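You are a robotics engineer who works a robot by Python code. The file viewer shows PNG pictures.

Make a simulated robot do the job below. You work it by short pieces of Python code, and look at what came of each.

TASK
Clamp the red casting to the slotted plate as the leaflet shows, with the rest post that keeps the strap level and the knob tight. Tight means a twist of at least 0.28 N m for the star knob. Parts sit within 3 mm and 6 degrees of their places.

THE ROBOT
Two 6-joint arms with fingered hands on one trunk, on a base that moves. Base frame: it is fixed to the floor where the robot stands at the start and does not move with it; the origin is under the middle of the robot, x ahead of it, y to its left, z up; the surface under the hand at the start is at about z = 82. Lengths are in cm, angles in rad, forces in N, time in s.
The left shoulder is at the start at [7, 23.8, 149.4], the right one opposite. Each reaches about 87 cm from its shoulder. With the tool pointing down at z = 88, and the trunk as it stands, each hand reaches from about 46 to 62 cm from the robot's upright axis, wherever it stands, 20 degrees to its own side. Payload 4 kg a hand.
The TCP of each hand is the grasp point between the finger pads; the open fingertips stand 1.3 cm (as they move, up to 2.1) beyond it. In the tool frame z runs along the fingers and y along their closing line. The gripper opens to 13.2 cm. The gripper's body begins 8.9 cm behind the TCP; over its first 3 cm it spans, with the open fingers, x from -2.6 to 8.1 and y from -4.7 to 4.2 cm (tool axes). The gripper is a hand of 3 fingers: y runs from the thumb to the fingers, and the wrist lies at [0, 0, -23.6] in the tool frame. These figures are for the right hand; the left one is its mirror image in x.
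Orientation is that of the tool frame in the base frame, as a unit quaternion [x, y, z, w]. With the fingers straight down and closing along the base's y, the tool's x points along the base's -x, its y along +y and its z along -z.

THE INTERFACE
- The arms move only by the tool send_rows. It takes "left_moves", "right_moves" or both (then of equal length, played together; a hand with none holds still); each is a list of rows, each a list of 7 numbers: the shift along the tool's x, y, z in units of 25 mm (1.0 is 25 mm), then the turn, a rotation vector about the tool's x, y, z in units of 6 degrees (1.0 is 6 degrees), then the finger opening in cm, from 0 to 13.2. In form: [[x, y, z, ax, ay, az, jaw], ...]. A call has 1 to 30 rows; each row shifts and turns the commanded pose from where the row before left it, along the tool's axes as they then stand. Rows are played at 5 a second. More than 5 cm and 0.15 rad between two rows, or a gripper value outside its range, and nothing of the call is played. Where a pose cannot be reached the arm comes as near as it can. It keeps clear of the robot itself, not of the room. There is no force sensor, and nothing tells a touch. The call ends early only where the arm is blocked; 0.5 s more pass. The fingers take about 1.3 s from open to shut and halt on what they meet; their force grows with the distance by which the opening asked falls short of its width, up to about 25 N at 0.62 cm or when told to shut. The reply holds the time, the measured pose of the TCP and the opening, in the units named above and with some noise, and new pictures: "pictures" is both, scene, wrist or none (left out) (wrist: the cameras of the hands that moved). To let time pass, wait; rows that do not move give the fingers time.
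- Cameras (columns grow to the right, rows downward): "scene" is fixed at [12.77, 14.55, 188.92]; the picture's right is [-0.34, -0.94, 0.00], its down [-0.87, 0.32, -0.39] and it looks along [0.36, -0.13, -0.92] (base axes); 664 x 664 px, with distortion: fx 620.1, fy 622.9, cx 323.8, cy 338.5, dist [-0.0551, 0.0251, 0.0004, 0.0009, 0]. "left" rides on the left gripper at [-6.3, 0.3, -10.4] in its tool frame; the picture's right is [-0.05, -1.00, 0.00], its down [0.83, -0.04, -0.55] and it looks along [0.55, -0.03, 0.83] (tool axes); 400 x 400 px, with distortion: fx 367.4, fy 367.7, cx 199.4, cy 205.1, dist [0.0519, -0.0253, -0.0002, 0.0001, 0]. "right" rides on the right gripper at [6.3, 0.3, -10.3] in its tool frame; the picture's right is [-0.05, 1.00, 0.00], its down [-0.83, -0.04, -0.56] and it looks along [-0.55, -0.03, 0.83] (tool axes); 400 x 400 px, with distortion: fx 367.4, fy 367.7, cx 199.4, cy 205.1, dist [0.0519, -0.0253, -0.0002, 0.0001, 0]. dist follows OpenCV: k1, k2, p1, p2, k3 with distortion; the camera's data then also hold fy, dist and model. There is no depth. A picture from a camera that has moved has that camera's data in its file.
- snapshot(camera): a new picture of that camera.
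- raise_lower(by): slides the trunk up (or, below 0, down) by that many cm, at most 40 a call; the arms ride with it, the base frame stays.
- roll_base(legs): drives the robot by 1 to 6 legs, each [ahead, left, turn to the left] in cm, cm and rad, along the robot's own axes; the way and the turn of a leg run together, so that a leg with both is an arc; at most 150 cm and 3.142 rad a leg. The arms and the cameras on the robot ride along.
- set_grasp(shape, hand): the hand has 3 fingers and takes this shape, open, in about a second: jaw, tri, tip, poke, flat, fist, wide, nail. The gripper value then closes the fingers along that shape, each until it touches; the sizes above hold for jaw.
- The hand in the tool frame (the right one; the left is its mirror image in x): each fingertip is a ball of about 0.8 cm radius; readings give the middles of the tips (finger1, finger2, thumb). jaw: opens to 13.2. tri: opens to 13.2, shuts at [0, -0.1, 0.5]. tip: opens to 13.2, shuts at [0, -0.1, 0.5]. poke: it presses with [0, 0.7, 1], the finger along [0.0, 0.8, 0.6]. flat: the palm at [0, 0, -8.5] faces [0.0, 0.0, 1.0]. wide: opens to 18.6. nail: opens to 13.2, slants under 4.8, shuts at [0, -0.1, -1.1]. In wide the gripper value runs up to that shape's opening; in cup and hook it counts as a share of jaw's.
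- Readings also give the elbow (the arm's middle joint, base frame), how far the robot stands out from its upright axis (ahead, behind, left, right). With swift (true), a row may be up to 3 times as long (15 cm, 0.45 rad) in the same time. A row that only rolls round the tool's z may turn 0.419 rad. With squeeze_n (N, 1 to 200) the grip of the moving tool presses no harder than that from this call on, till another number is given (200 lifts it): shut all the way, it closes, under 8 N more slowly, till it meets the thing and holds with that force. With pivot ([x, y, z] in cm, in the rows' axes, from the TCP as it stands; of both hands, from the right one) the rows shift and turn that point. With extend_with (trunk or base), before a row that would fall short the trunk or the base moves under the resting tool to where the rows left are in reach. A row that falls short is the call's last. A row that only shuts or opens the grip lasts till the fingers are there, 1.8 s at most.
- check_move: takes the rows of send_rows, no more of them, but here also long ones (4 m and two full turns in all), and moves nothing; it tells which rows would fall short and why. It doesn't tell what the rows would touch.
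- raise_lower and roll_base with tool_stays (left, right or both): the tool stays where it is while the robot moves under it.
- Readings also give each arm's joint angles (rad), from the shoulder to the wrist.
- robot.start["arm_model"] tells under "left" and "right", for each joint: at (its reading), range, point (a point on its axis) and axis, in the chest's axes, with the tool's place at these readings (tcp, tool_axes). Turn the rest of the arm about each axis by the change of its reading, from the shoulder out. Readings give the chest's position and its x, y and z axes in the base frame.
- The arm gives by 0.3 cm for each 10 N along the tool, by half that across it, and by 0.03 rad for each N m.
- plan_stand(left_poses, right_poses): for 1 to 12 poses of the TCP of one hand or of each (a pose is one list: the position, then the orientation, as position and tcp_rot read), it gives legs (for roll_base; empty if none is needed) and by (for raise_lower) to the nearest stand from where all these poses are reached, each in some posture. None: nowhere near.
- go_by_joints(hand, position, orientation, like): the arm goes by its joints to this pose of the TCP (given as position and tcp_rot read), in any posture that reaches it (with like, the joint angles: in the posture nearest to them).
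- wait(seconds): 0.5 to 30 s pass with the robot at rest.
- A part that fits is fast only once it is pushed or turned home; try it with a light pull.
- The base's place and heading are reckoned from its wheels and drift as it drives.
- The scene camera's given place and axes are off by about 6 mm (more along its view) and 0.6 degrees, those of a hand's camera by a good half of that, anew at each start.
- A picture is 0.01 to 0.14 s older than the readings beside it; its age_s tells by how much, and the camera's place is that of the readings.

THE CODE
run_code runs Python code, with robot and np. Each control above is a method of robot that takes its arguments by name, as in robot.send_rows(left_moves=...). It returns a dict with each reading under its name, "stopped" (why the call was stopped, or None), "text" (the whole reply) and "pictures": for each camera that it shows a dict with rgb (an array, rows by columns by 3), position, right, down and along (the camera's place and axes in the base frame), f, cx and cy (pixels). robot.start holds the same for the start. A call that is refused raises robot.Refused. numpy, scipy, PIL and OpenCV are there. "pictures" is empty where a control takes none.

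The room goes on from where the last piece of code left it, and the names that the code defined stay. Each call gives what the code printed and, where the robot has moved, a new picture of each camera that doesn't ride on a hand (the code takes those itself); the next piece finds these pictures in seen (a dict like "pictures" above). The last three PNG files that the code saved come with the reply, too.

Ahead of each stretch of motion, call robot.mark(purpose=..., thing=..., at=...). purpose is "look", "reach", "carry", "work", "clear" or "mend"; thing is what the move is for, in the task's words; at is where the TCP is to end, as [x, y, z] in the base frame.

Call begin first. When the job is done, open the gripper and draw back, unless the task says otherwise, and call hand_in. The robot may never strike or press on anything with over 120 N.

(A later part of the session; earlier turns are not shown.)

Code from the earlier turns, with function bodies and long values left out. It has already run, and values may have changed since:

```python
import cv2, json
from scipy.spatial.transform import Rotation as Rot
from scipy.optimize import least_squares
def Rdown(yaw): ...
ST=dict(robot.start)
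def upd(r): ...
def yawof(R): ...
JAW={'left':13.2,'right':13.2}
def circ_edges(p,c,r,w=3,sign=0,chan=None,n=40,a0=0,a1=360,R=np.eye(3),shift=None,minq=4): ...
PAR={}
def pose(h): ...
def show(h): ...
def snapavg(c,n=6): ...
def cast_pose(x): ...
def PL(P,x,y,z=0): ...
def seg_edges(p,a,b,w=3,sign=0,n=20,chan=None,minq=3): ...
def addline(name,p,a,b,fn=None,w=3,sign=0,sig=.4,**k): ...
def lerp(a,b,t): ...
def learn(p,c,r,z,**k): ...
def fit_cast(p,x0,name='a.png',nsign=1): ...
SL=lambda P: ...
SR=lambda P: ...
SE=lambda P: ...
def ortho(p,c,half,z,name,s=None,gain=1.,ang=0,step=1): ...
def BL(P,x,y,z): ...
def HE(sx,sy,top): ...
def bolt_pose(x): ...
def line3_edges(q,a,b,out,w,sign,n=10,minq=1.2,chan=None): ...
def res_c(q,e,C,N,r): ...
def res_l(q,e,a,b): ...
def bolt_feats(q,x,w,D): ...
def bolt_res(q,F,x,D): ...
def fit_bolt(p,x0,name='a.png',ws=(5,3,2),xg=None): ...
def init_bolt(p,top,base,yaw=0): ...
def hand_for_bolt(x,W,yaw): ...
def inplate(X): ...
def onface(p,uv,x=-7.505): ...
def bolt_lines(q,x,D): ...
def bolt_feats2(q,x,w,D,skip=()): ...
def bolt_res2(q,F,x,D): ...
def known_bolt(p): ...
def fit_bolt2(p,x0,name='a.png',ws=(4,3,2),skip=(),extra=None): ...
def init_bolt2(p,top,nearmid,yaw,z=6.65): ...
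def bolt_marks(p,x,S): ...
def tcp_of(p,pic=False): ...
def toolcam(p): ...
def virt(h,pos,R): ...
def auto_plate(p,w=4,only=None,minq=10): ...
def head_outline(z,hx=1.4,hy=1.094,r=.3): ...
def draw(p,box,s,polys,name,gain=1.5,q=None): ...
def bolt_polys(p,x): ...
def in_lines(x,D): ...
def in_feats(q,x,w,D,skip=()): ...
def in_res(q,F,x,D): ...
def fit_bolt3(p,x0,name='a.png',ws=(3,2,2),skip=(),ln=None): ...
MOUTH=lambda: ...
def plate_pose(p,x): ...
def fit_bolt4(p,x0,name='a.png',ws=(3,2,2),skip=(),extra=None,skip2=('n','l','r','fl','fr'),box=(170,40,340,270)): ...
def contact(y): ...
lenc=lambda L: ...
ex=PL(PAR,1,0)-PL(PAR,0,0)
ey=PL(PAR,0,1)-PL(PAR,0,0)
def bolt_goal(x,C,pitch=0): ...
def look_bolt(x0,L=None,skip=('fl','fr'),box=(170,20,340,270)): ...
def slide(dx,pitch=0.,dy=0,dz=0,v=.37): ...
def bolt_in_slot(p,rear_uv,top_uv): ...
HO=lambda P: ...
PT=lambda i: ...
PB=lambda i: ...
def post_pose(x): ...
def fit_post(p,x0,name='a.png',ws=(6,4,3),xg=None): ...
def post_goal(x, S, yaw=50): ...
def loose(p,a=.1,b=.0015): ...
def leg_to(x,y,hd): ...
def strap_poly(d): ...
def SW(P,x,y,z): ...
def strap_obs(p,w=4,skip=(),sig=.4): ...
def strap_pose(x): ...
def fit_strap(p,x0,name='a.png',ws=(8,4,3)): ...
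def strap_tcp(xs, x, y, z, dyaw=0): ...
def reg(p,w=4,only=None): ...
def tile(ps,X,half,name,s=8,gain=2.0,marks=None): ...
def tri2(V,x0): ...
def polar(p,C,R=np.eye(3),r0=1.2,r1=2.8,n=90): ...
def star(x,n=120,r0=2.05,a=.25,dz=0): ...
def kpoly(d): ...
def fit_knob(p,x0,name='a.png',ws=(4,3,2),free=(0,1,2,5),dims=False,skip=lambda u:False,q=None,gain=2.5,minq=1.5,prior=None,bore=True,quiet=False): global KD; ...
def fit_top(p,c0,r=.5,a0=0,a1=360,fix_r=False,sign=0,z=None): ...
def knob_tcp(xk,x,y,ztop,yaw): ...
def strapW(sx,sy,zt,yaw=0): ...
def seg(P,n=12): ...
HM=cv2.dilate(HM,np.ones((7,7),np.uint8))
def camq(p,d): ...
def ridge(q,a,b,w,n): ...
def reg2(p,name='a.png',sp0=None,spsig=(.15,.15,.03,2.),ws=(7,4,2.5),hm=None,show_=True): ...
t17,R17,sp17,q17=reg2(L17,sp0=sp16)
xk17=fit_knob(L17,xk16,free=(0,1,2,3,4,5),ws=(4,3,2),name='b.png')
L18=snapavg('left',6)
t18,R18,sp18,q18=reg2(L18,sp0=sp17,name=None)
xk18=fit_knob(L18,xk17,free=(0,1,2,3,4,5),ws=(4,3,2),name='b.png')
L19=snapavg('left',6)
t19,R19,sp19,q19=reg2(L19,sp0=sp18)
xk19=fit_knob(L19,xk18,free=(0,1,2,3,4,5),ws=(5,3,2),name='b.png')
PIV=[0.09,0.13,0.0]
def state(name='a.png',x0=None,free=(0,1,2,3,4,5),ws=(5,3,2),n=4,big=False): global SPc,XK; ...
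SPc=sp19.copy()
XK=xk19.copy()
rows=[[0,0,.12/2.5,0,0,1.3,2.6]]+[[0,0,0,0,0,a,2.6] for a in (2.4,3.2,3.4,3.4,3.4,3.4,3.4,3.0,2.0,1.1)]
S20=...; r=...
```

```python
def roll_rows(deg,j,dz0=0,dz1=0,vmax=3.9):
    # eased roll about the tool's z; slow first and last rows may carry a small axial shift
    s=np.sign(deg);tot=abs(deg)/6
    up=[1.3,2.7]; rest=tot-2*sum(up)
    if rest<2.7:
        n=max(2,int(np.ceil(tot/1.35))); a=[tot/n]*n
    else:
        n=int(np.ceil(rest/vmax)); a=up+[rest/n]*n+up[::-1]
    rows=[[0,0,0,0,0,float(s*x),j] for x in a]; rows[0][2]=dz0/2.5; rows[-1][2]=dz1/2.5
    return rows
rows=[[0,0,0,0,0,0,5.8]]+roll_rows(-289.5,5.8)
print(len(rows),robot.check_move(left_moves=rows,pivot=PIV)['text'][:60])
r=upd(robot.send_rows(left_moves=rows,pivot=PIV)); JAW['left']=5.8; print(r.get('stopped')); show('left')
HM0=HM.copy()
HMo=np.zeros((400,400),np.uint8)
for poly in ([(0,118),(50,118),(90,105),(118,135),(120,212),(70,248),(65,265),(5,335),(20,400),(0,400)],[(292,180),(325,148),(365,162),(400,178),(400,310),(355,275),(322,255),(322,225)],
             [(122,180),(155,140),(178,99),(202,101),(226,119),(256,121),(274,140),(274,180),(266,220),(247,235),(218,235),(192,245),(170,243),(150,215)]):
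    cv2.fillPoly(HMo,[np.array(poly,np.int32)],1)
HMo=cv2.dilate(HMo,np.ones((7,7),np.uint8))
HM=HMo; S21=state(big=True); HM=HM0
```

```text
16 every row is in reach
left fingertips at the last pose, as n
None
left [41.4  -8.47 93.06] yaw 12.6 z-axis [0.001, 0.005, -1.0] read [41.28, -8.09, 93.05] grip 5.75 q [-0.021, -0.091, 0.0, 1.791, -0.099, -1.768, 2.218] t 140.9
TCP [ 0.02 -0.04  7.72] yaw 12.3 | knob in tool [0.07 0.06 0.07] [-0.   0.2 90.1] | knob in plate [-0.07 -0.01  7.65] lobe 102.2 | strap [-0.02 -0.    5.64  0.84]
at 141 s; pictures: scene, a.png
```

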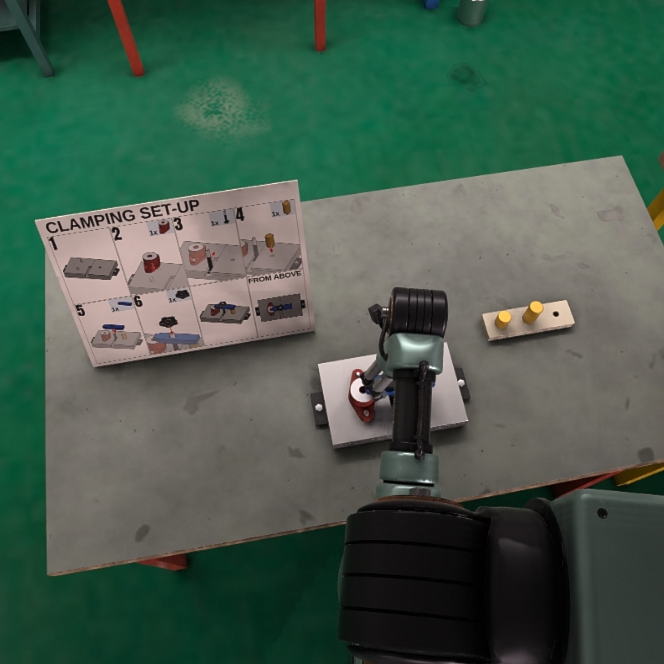

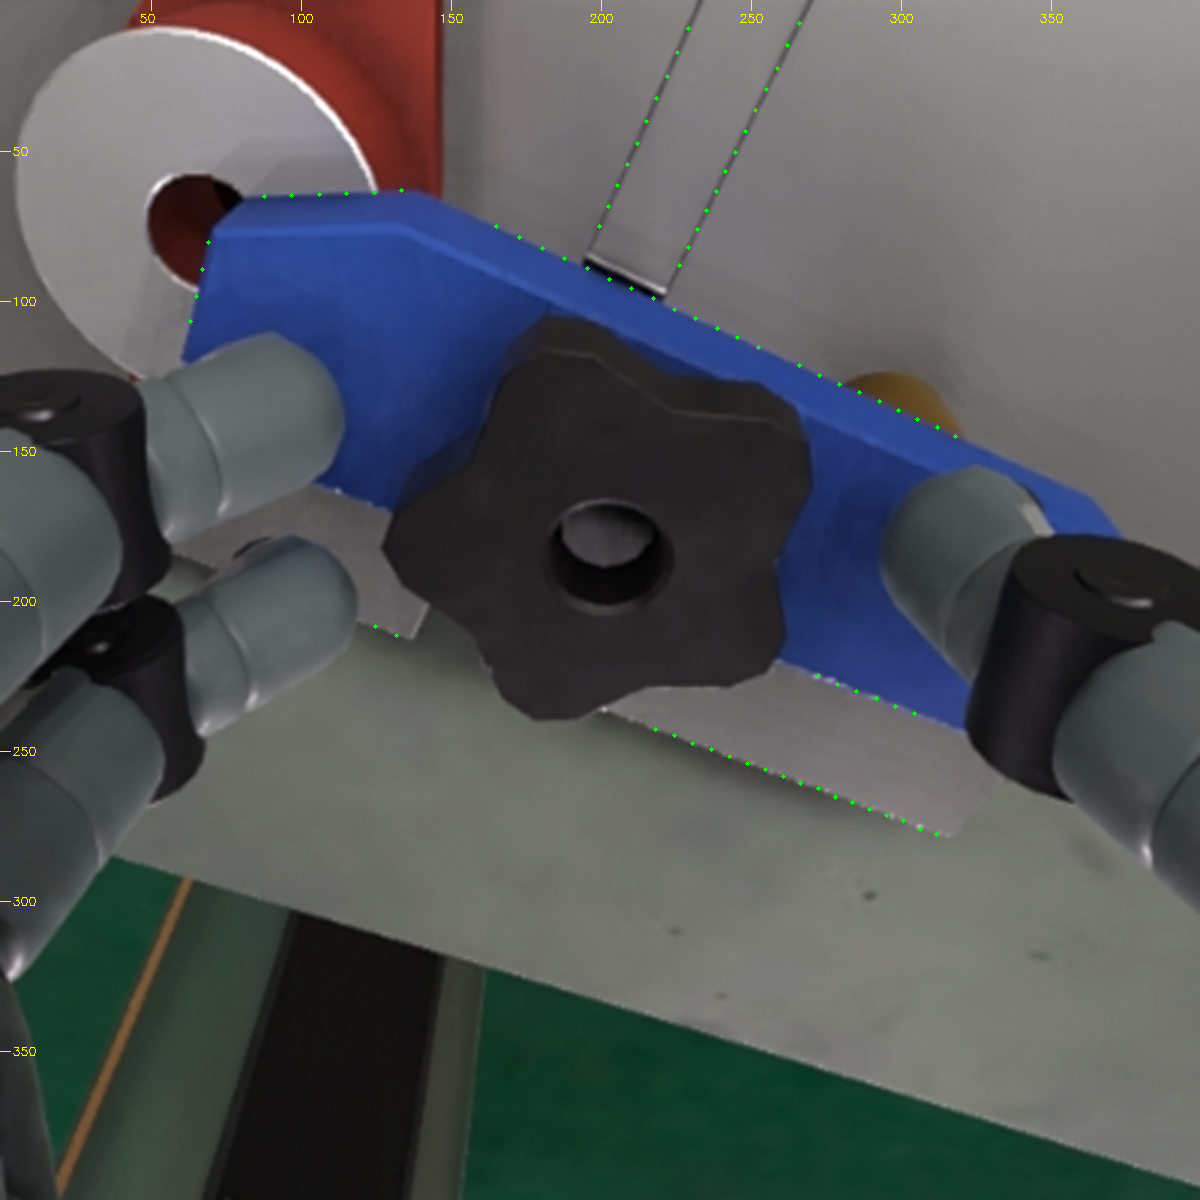

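```python
rows=[[0,0,0,0,0,0,2.6]]+roll_rows(288,2.6,.14,.10,vmax=3.5)
print(len(rows),robot.check_move(left_moves=rows,pivot=PIV)['text'][:30])
r=upd(robot.send_rows(left_moves=rows,pivot=PIV)); JAW['left']=2.6; print(r.get('stopped')); show('left'); print(ST['left_fingertips'])
S22=state(big=True)
```

```text
17 every row is in reach
left fin
None
left [41.34 -8.3  92.99] yaw 84.4 z-axis [-0.002, 0.003, -1.0] read [41.28, -7.84, 92.84] grip 3.71 q [-0.021, -0.08, 0.0, 1.784, -0.082, -1.766, -2.806] t 145.3
[[-1.14, 2.56, 0.53], [1.2, 2.64, 0.51], [-0.02, -2.66, 0.4]]
TCP [0.09 0.06 7.53] yaw 84.5 | knob in tool [0.13 0.09 0.09] [ 0.   1.3 89.6] | knob in plate [ 0.   -0.07  7.44] lobe 174.9 | strap [-0.04 -0.02  5.65  0.75]
at 145 s; pictures: scene, a.png
```

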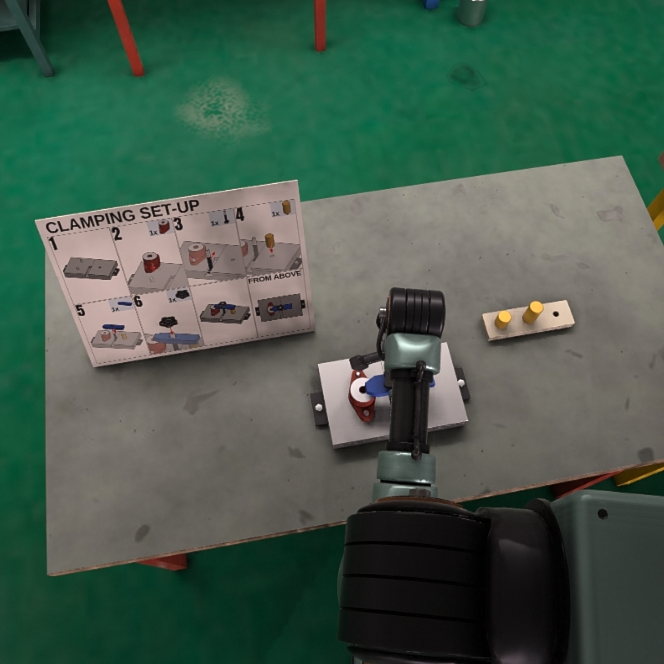

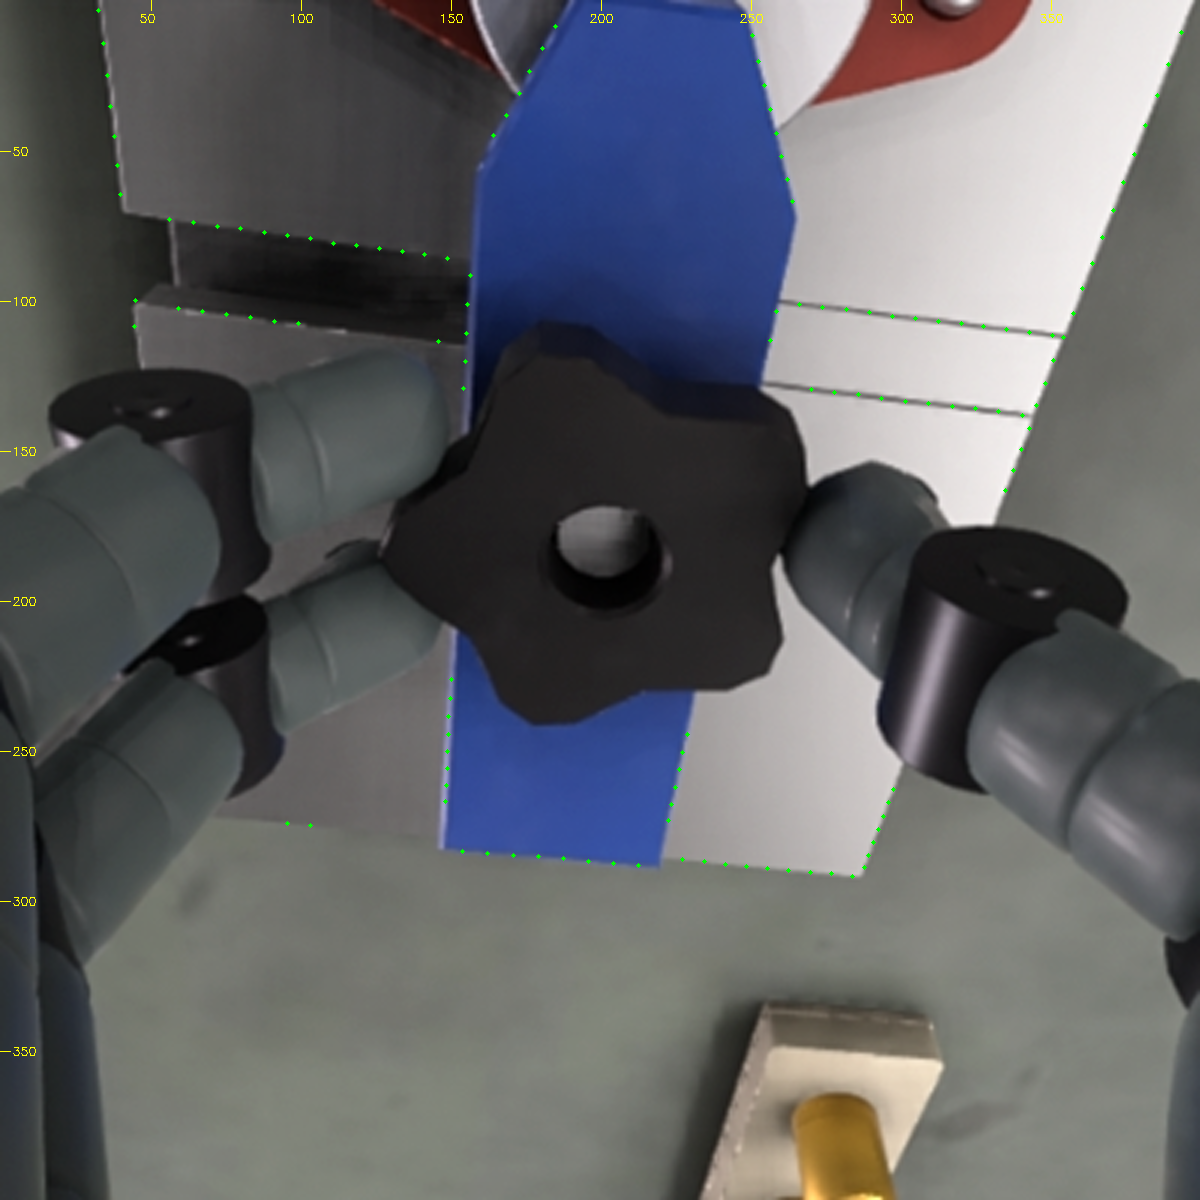

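```python
def back(deg=-288.3,dz=0):
    rows=[[0,0,0,0,0,0,5.8]]+roll_rows(deg,5.8,0,dz)
    assert 'every row' in robot.check_move(left_moves=rows,pivot=PIV)['text']
    r=upd(robot.send_rows(left_moves=rows,pivot=PIV)); JAW['left']=5.8
    if r.get('stopped'): print(r['text'])
def stroke(deg=288,dz0=.06,dz1=.06,close=True,vmax=3.5,**kw):
    rows=([[0,0,0,0,0,0,2.6]] if close else [])+roll_rows(deg,2.6,dz0,dz1,vmax=vmax)
    assert 'every row' in robot.check_move(left_moves=rows,pivot=PIV)['text']
    r=upd(robot.send_rows(left_moves=rows,pivot=PIV,**kw)); JAW['left']=2.6
    if r.get('stopped'): print(r['text'])
    show('left'); print(ST['left_fingertips'])
def bolt_depth(S,d0=.6):
    p,t,R,xk,q=S; qt=toolcam(p); c,Rk=strap_pose(xk); d=d0
    for w in (5,2):
        e=circ_edges(qt,c-Rk[:,2]*d,.5,w=w,sign=-1,R=np.eye(3),a0=-40,a1=40,n=9,minq=2)
        d=least_squares(lambda y:res_c(qt,e,c-Rk[:,2]*y[0],Rk[:,2],.5),[d],loss='soft_l1').x[0]
    return round(float(d),3)
back()
HM=HMo; S23=state(name=None); HM=HM0
assert abs(np.degrees(S23[3][5])-90)<5 and np.abs(S23[3][:2]).max()<.3
stroke(288,.06,.08)
S24=state(big=True)
print([bolt_depth(S,d) for S,d in ((S20,.65),(S21,.65),(S22,.45),(S23,.45),(S24,.3))])
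```

```text
TCP [ 0.08 -0.    7.51] yaw 12.6 | knob in tool [ 0.12  0.05 -0.03] [-0.2  0.4 89.6] | knob in plate [-0.05  0.    7.53] lobe 103.0 | strap [-0.    0.    5.65  0.98]
left [41.14 -8.17 92.83] yaw 85.0 z-axis [0.001, 0.006, -1.0] read [41.14, -7.79, 92.62] grip 3.79 q [-0.028, -0.084, 0.0, 1.787, -0.091, -1.759, -2.798] t 154.2
[[-1.24, 2.57, 0.53], [1.22, 2.68, 0.5], [0.04, -2.72, 0.34]]
TCP [-0.05  0.08  7.33] yaw 85.0 | knob in tool [ 0.15  0.08 -0.01] [ 0.5  1.2 89. ] | knob in plate [-0.12 -0.08  7.34] lobe 176.0 | strap [-0.04 -0.02  5.65  0.78]
[0.642, 0.628, 0.498, 0.487, 0.349]
at 154 s; pictures: scene, a.png
```

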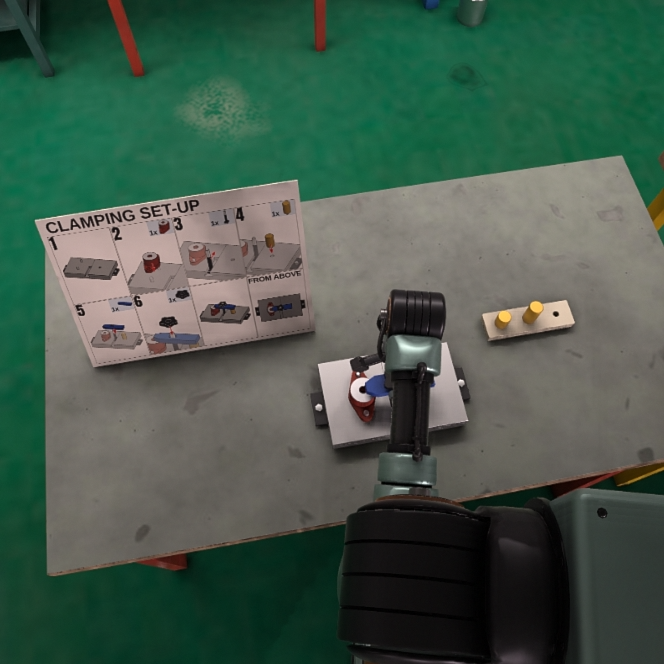

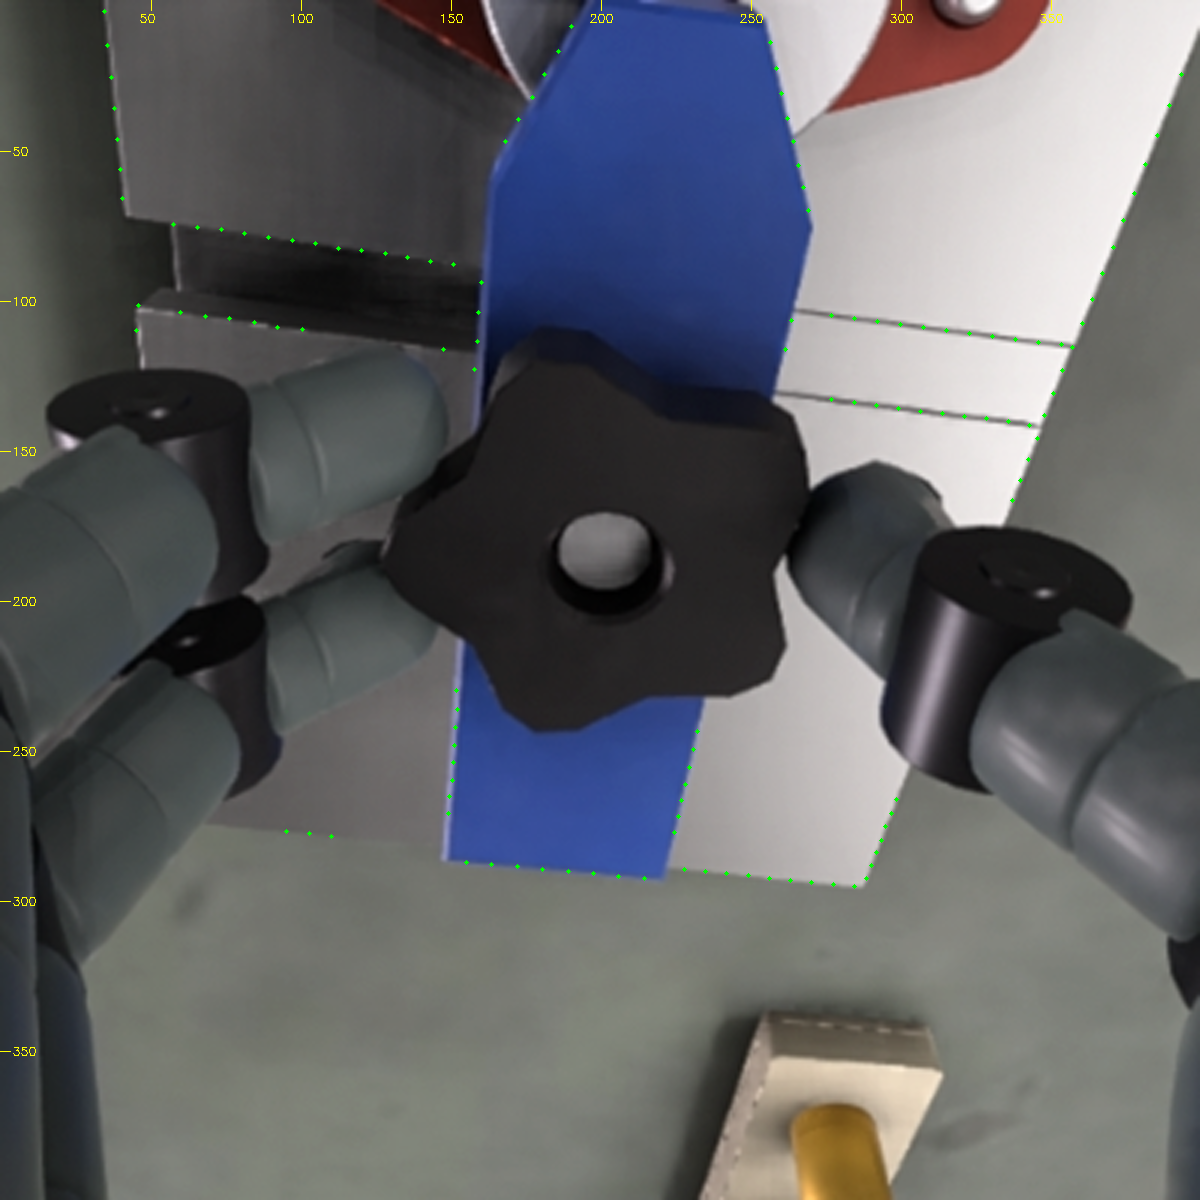

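```python
def back(deg=-288.3,dz=0,dxy=(0,0),yaw_end=13):
    rows=[[0,0,0,0,0,0,5.8]]+roll_rows(deg,5.8,0,dz)
    d=Rdown(yaw_end-7.8).T@(dxy[0]*ex+dxy[1]*ey); rows[-1][0]=float(d[0]/2.5); rows[-1][1]=float(d[1]/2.5)
    assert 'every row' in robot.check_move(left_moves=rows,pivot=PIV)['text']
    r=upd(robot.send_rows(left_moves=rows,pivot=PIV)); JAW['left']=5.8
    if r.get('stopped'): print(r['text'])
back(-288.5,dxy=(.07,.03))
HM=HMo; S25=state(name=None); HM=HM0
assert abs(np.degrees(S25[3][5])-90)<5 and np.abs(S25[3][:2]).max()<.35
stroke(288,.05,.06)
S26=state(big=True)
print([bolt_depth(S,d) for S,d in ((S25,.35),(S26,.2))])
```

```text
TCP [ 0.16 -0.02  7.36] yaw 13.6 | knob in tool [ 0.15  0.09 -0.02] [-0.   0.5 89.7] | knob in plate [-0.02  0.01  7.37] lobe 103.9 | strap [0.03 0.01 5.65 0.67]
left [41.41 -8.31 92.59] yaw 85.5 z-axis [0.003, 0.005, -1.0] read [41.4, -7.76, 92.61] grip 3.69 q [-0.023, -0.08, 0.0, 1.777, -0.086, -1.754, -2.789] t 163.2
[[-1.21, 2.59, 0.55], [1.19, 2.81, 0.58], [-0.01, -2.64, 0.39]]
TCP [0.15 0.11 7.19] yaw 85.7 | knob in tool [0.22 0.1  0.01] [-0.4  1.  88.4] | knob in plate [ 0.07 -0.11  7.18] lobe 177.3 | strap [-0.04 -0.03  5.64  0.63]
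[0.348, 0.194]
at 163 s; pictures: scene, a.png
```

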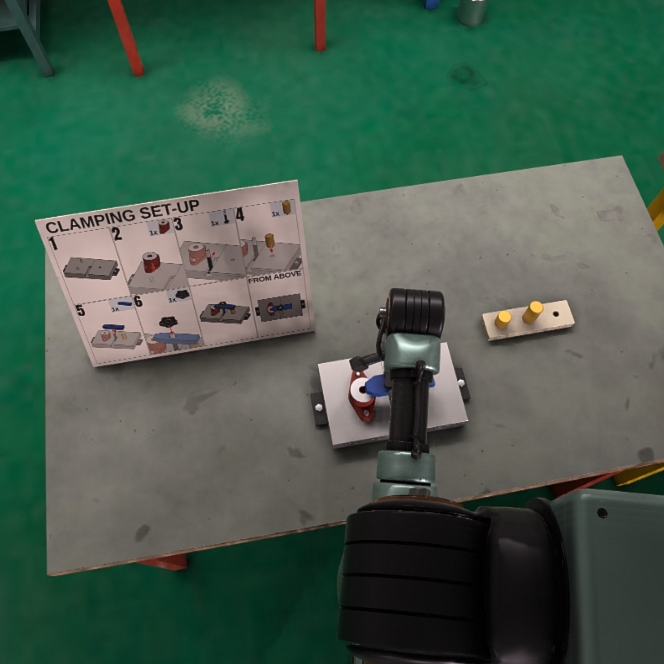

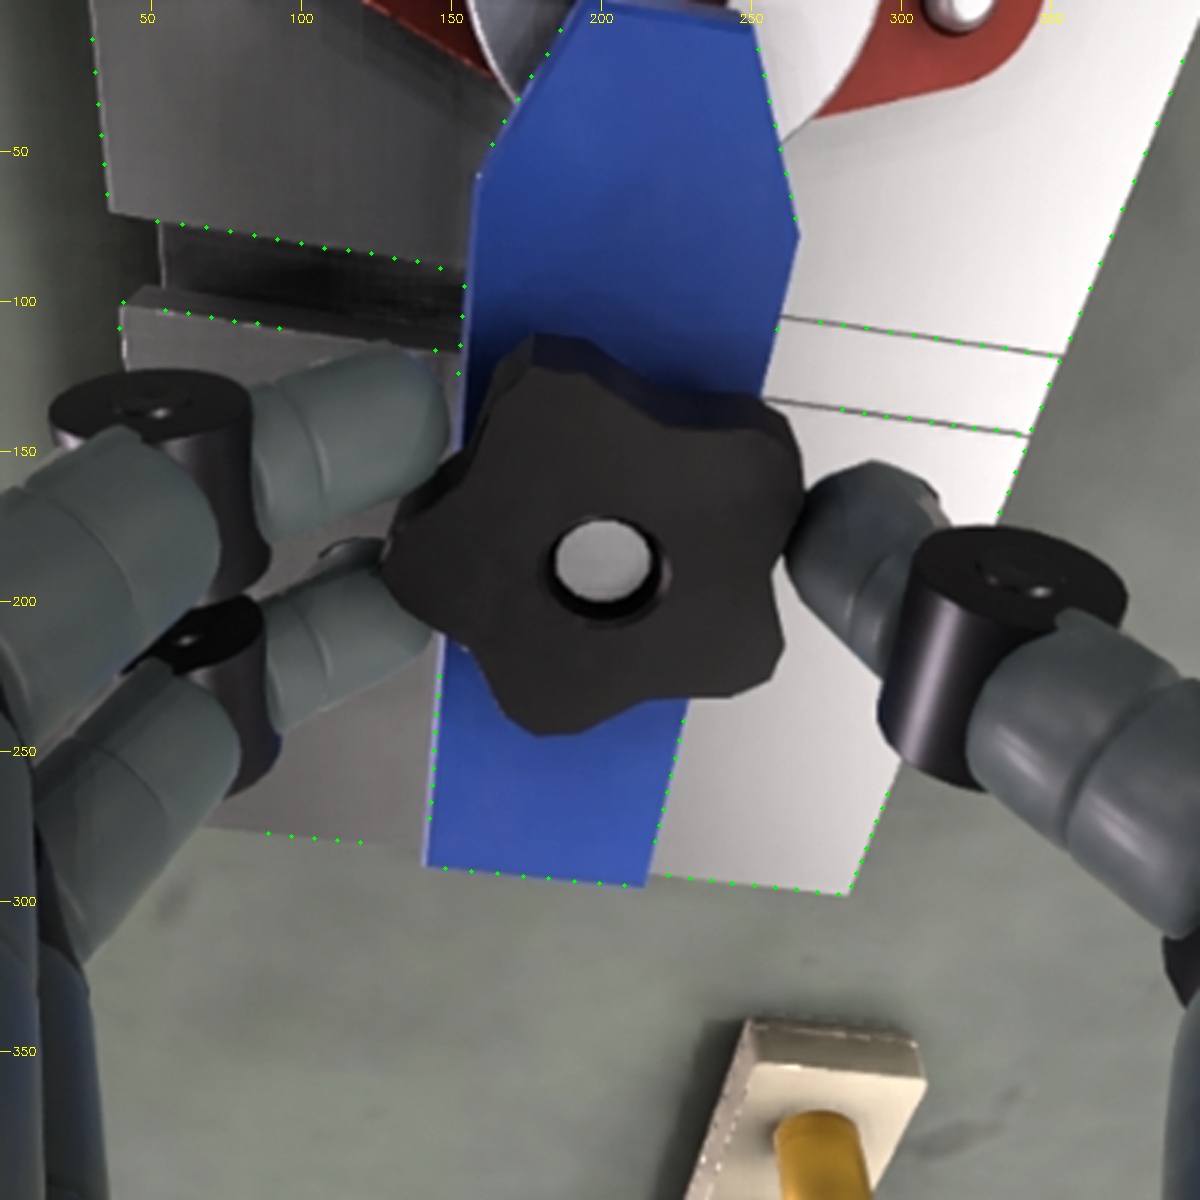

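```python
back(-288.5,dxy=(-.09,-.02))
HM=HMo; S27=state(name=None); HM=HM0
assert abs(np.degrees(S27[3][5])-90)<5 and np.abs(S27[3][:2]).max()<.35
stroke(288,.05,.04,vmax=3.0)
S28=state(big=True)
print([bolt_depth(S,d) for S,d in ((S27,.2),(S28,.05))])
```

```text
TCP [0.23 0.09 7.25] yaw 13.9 | knob in tool [0.21 0.01 0.01] [-0.   0.8 88.7] | knob in plate [0.03 0.01 7.23] lobe 105.2 | strap [0.08 0.01 5.64 0.53]
left [41.43 -8.35 92.47] yaw 85.8 z-axis [-0.001, 0.005, -1.0] read [41.28, -7.68, 92.42] grip 3.66 q [-0.024, -0.08, 0.0, 1.773, -0.086, -1.754, -2.782] t 172.5
[[-1.19, 2.64, 0.49], [1.27, 2.82, 0.47], [0.05, -2.72, 0.39]]
TCP [0.06 0.16 7.06] yaw 86.5 | knob in tool [ 0.21  0.12 -0.03] [ 0.2  1.2 87.4] | knob in plate [-0.03 -0.07  7.09] lobe 179.1 | strap [-0.03 -0.02  5.65  0.74]
[0.199, 0.045]
at 172 s; pictures: scene, a.png
```

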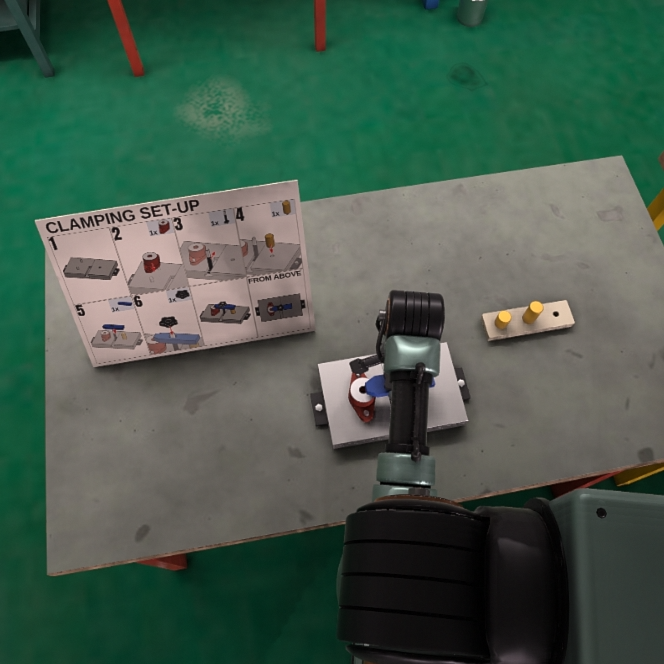

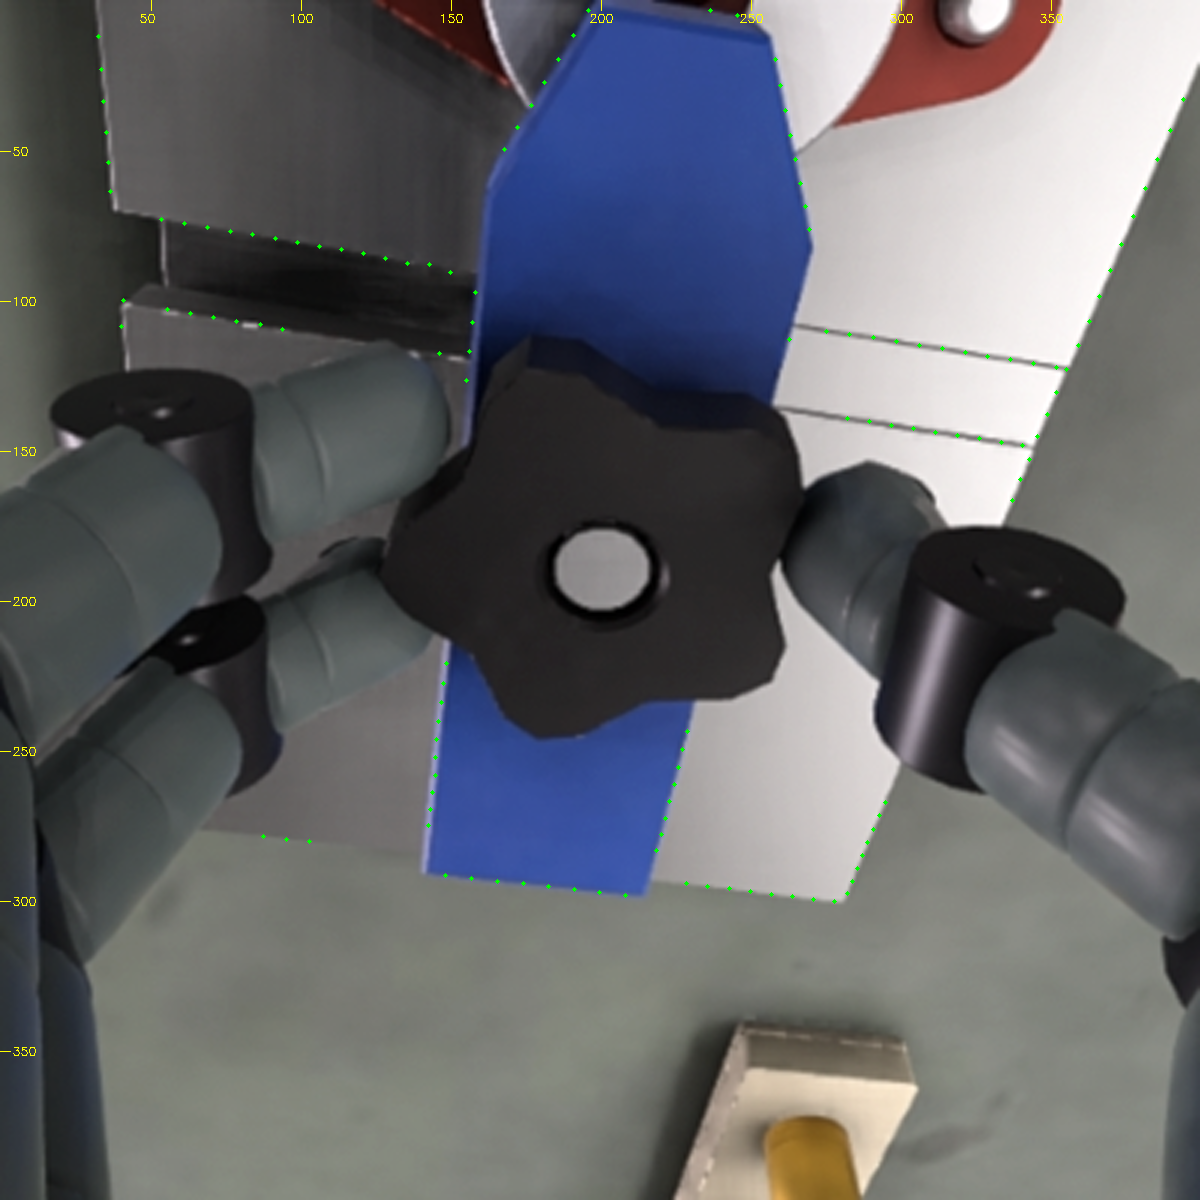

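```python
back(-290.5,dxy=(-.08,-.1),yaw_end=16)
HM=HMo; S29=state(name=None); HM=HM0
assert abs(np.degrees(S29[3][5])-90)<5 and np.abs(S29[3][:2]).max()<.35
stroke(96,0,0,vmax=2.7)
S30=state(big=True)
print([bolt_depth(S,d) for S,d in ((S29,.05),(S30,.0))])
```

```text
TCP [-0.04  0.01  7.16] yaw 16.4 | knob in tool [ 0.03 -0.02  0.03] [ 0.2  0.3 90.2] | knob in plate [-0.06 -0.03  7.13] lobe 106.3 | strap [-0.02 -0.02  5.65  0.83]
left [40.87 -8.24 92.32] yaw -78.9 z-axis [0.004, 0.006, -1.0] read [40.91, -7.7, 92.38] grip 3.75 q [-0.037, -0.094, 0.0, 1.787, -0.103, -1.747, 0.62] t 179.5
[[-1.2, 2.78, 0.51], [1.14, 2.5, 0.51], [0.05, -2.57, 0.31]]
TCP [-0.34  0.24  7.1 ] yaw -78.7 | knob in tool [ 0.09 -0.03  0.05] [-3.  -3.  89.6] | knob in plate [-0.41  0.31  7.05] lobe 11.8 | strap [-0.07 -0.02  5.59  0.45]
[0.067, 0.159]
at 180 s; pictures: scene, a.png
```

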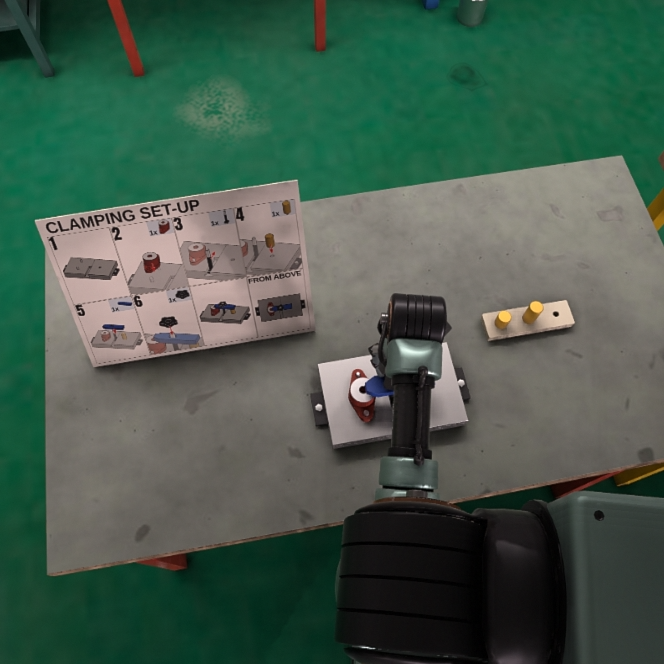

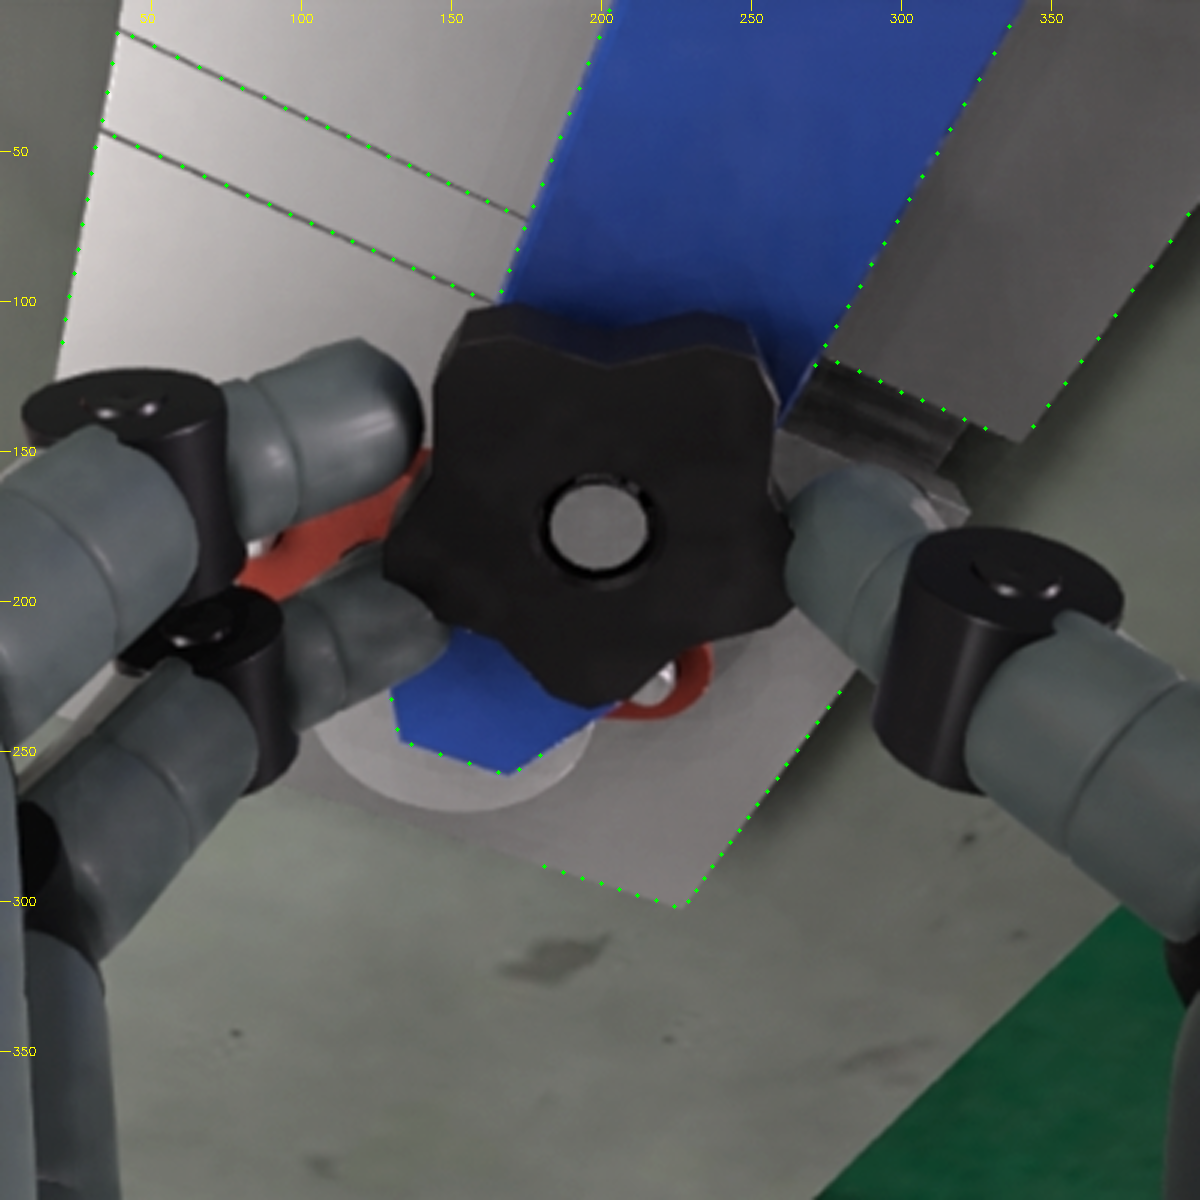

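```python
p,t,R,xk,q=S30
best=None
for y0 in (70,74,78,82):
    x=fit_knob(p,np.r_[-.25,.15,0.02,0,0,np.radians(y0)],free=(0,1,5),ws=(7,5,3,2),name=None)
xk30=fit_knob(p,np.r_[-.25,.15,0.02,0,0,np.radians(76)],free=(0,1,5),ws=(7,5,3,2),name=None)
xk30=fit_knob(p,xk30,free=(0,1,2,3,4,5),ws=(3,2),name='a.png')
XK=xk30.copy(); S30=(p,t,R,xk30,q)
c,Rk=strap_pose(xk30); lobe=R@Rk[:,0]; print('knob in plate',inplate(t+R@c),'lobe',np.degrees(np.arctan2(lobe[1],lobe[0])),'bolt depth',bolt_depth(S30,0))
print(robot.check_move(left_moves=[[0,0,0,0,0,0,2.6]])['text'])
print(ST['left_position'],ST.get('left_tcp_rot'),ST['left_fingertips'])
Rr=Rot.from_quat(ST['left_tcp_rot']).as_matrix(); print(np.array(ST['left_position'])+np.array(ST['left_fingertips'])@Rr.T)
for S in (S20,S21,S22,S23,S24,S25,S26,S27,S28,S29,S30): print('%.2f'%yawof(S[2]),'%.2f'%yawof(tcp_of(S[0])[1]))
```

```text
knob [-0.29  0.18  0.02] tilt [0. 0.] yaw 71.7 med 0.33 102
knob [-0.29  0.18  0.02] tilt [0. 0.] yaw 71.7 med 0.33 102
knob [-0.29  0.18  0.02] tilt [0. 0.] yaw 71.7 med 0.33 102
knob [-0.29  0.18  0.02] tilt [0. 0.] yaw 71.7 med 0.33 102
knob [-0.29  0.18  0.02] tilt [0. 0.] yaw 71.7 med 0.33 102
knob [-0.3   0.18  0.02] tilt [0.7  1.15] yaw 71.6 med 0.17 102
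knob in plate [-0.07  0.02  7.08] lobe 29.6633749000407 bolt depth 0.005
every row is in reach
left fingertips at the last pose, as now bent (base frame): [[43.9, -8.7, 91.9], [43.2, -6.4, 91.9], [38.4, -8.6, 92.1]]
[40.91, -7.7, 92.38] [0.633, 0.775, 0.003, 0.001] [[-1.2, 2.78, 0.51], [1.14, 2.5, 0.51], [0.05, -2.57, 0.31]]
[[43.88 -8.32 91.88]
 [43.13 -6.08 91.89]
 [38.38 -8.16 92.05]]
83.71 82.90
12.31 12.58
84.55 84.37
12.59 12.96
84.98 85.03
13.63 13.67
85.72 85.47
13.90 14.00
86.52 85.85
16.44 16.71
-78.69 -78.94
at 180 s; pictures: scene, a.png
```

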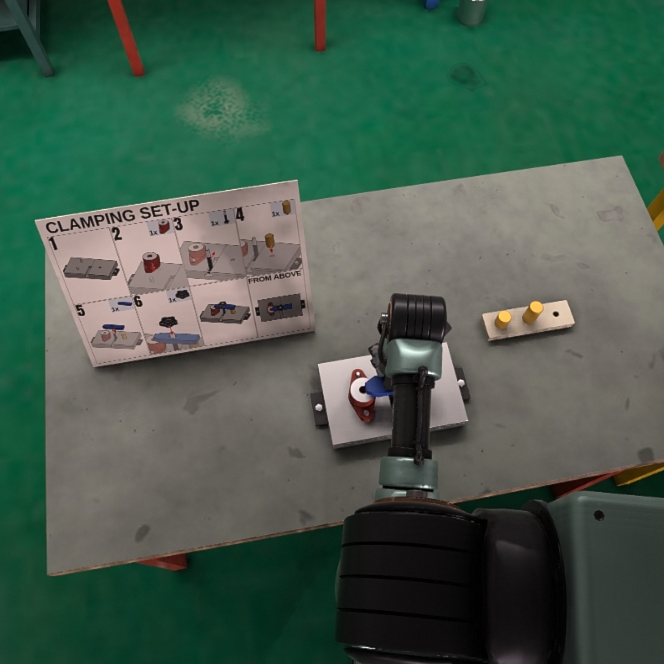

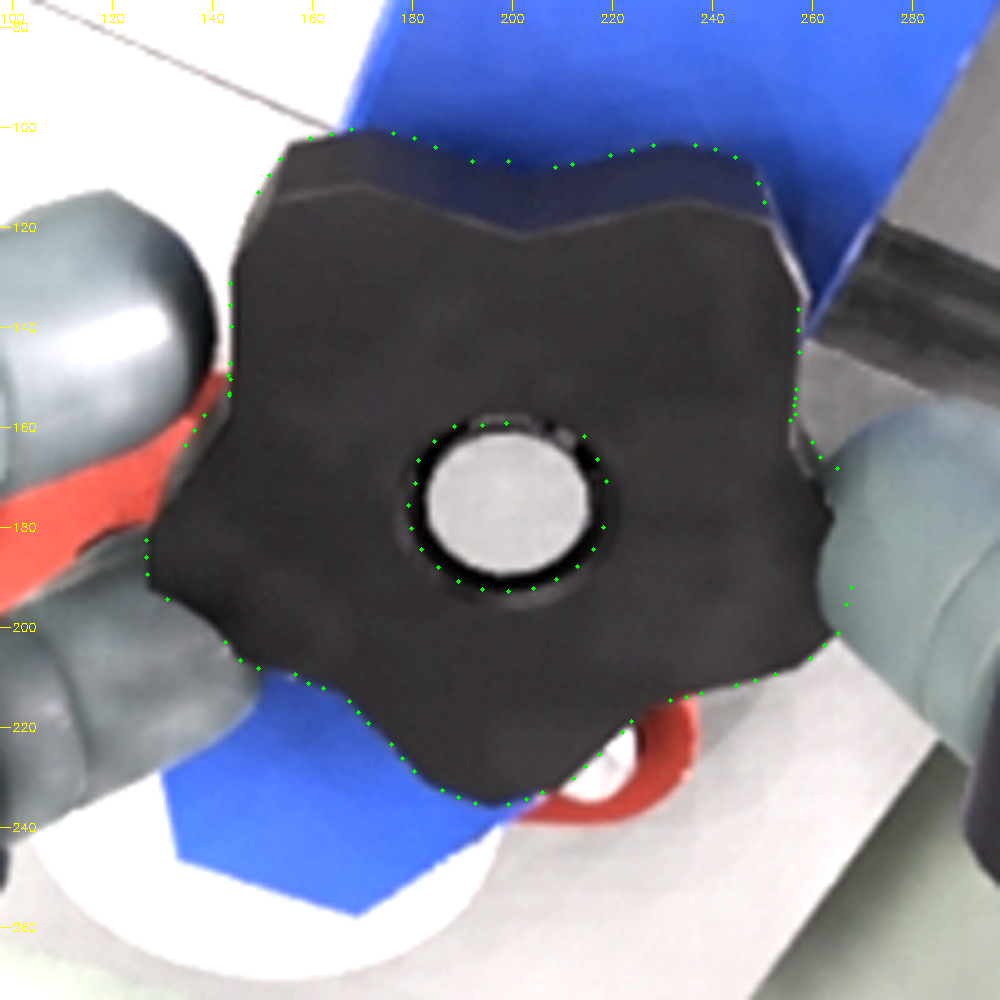

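```python
import re
def cmd_pose():
    def tips(d):
        txt=robot.check_move(left_moves=[[d[0]/2.5,d[1]/2.5,d[2]/2.5,0,0,0,JAW['left']]])['text']
        m=re.search(r'base frame\): (\[\[.*?\]\])',txt); return np.array(eval(m.group(1))).mean(0)
    rng=np.random.default_rng(1); D=np.c_[rng.uniform(-12,12,(14,2)),rng.uniform(-1,0,14)]; T=np.array([tips(d) for d in D])
    Rr,_=Rot.align_vectors(T-T.mean(0),D-D.mean(0)); c=T.mean(0)-Rr.apply(D.mean(0))
    return c-Rr.apply(np.mean(ST['left_fingertips'],0)),Rr.as_matrix()
def meas_pose(n=8):
    P=[];Rs=[]
    for i in range(n):
        p=robot.snapshot(camera='left')['pictures']['left']; p['cam']='left'; p['ses']=99
        t,R=tcp_of(p);P.append(t);Rs.append(R)
    return np.mean(P,0),Rot.from_matrix(np.array(Rs)).mean().as_matrix(),np.std([yawof(R) for R in Rs])
def lag():
    pc,Rc_=cmd_pose(); pm,Rm,s=meas_pose()
    d=Rm.T@(pc-pm); w=Rot.from_matrix(Rm.T@Rc_).as_rotvec()
    print('cmd yaw %.2f meas %.2f (sd %.2f)'%(yawof(Rc_),yawof(Rm),s),'lag in tool',d,'-> N',(d/[.015,.015,.03]).round(0),'rot lag',w.round(4).tolist(),'-> Nm %.2f'%(w[2]/.03))
lag()
rows=[[0,0,0,0,0,.3,2.6]]*4
r=upd(robot.send_rows(left_moves=rows,pivot=PIV,squeeze_n=22)); print(r.get('stopped')); show('left'); print(ST['left_fingertips'])
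lag()
p=snapavg('left',4); t,R,sp,q=reg2(p,sp0=SPc,name=None)
for y0 in (66,72,78): x=fit_knob(p,np.r_[XK[:5],np.radians(y0)],free=(0,1,5),ws=(8,6,3,2),name=None)
xk31=fit_knob(p,x,free=(0,1,2,3,4,5),ws=(3,2),name='a.png'); S31=(p,t,R,xk31,q)
c,Rk=strap_pose(xk31); lobe=R@Rk[:,0]; print('knob in plate',inplate(t+R@c),'lobe',np.degrees(np.arctan2(lobe[1],lobe[0])),'bolt depth',bolt_depth(S31,0))
```

```text
cmd yaw -78.93 meas -78.27 (sd 0.00) lag in tool [-0.42  0.14 -0.13] -> N [-28.   9.  -4.] rot lag [0.0033, -0.0041, 0.0116] -> Nm 0.39
None
left [40.88 -8.25 92.47] yaw -86.3 z-axis [-0.002, 0.01, -1.0] read [40.93, -7.69, 92.38] grip 3.66 q [-0.033, -0.094, 0.0, 1.782, -0.105, -1.752, 0.492] t 180.7
[[-1.2, 2.78, 0.51], [1.14, 2.5, 0.51], [0.05, -2.57, 0.31]]
cmd yaw -86.13 meas -85.58 (sd 0.00) lag in tool [-0.38  0.16  0.02] -> N [-25.  11.   1.] rot lag [-0.0023, -0.0091, 0.0095] -> Nm 0.32
{'far': (12, 0.1), 'near': (25, 0.0), 'left': (8, -0.0), 'SL': (6, 0.2), 'SR': (9, -0.1), 'r1': (16, 0.4), 'r2': (17, -0.4), 't0': (12, 0.0), 't1': (3, -0.0), 't2': (4, 0.0), 't3': (2, -0.1), 't4': (14, 0.0)}
corr [ 0.02  0.07 -0.01] [0.0012, -0.0017, 0.0054] strap [-0.03 -0.03  5.59  0.43] TCP in plate [-0.28  0.26  7.09] yaw -85.9 zaxis [0.0, 0.011, -1.0]
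knob [-0.28  0.19  0.02] tilt [0.7  1.15] yaw 70.7 med 0.21 96
knob [-0.28  0.19  0.02] tilt [0.7  1.15] yaw 70.7 med 0.21 96
knob [-0.28  0.19  0.02] tilt [0.7  1.15] yaw 70.7 med 0.21 96
knob [-0.29  0.19 -0.  ] tilt [0.45 0.82] yaw 70.7 med 0.21 96
knob in plate [-0.03  0.03  7.09] lobe 23.3905213220156 bolt depth 0.004
at 181 s; pictures: scene, a.png
```

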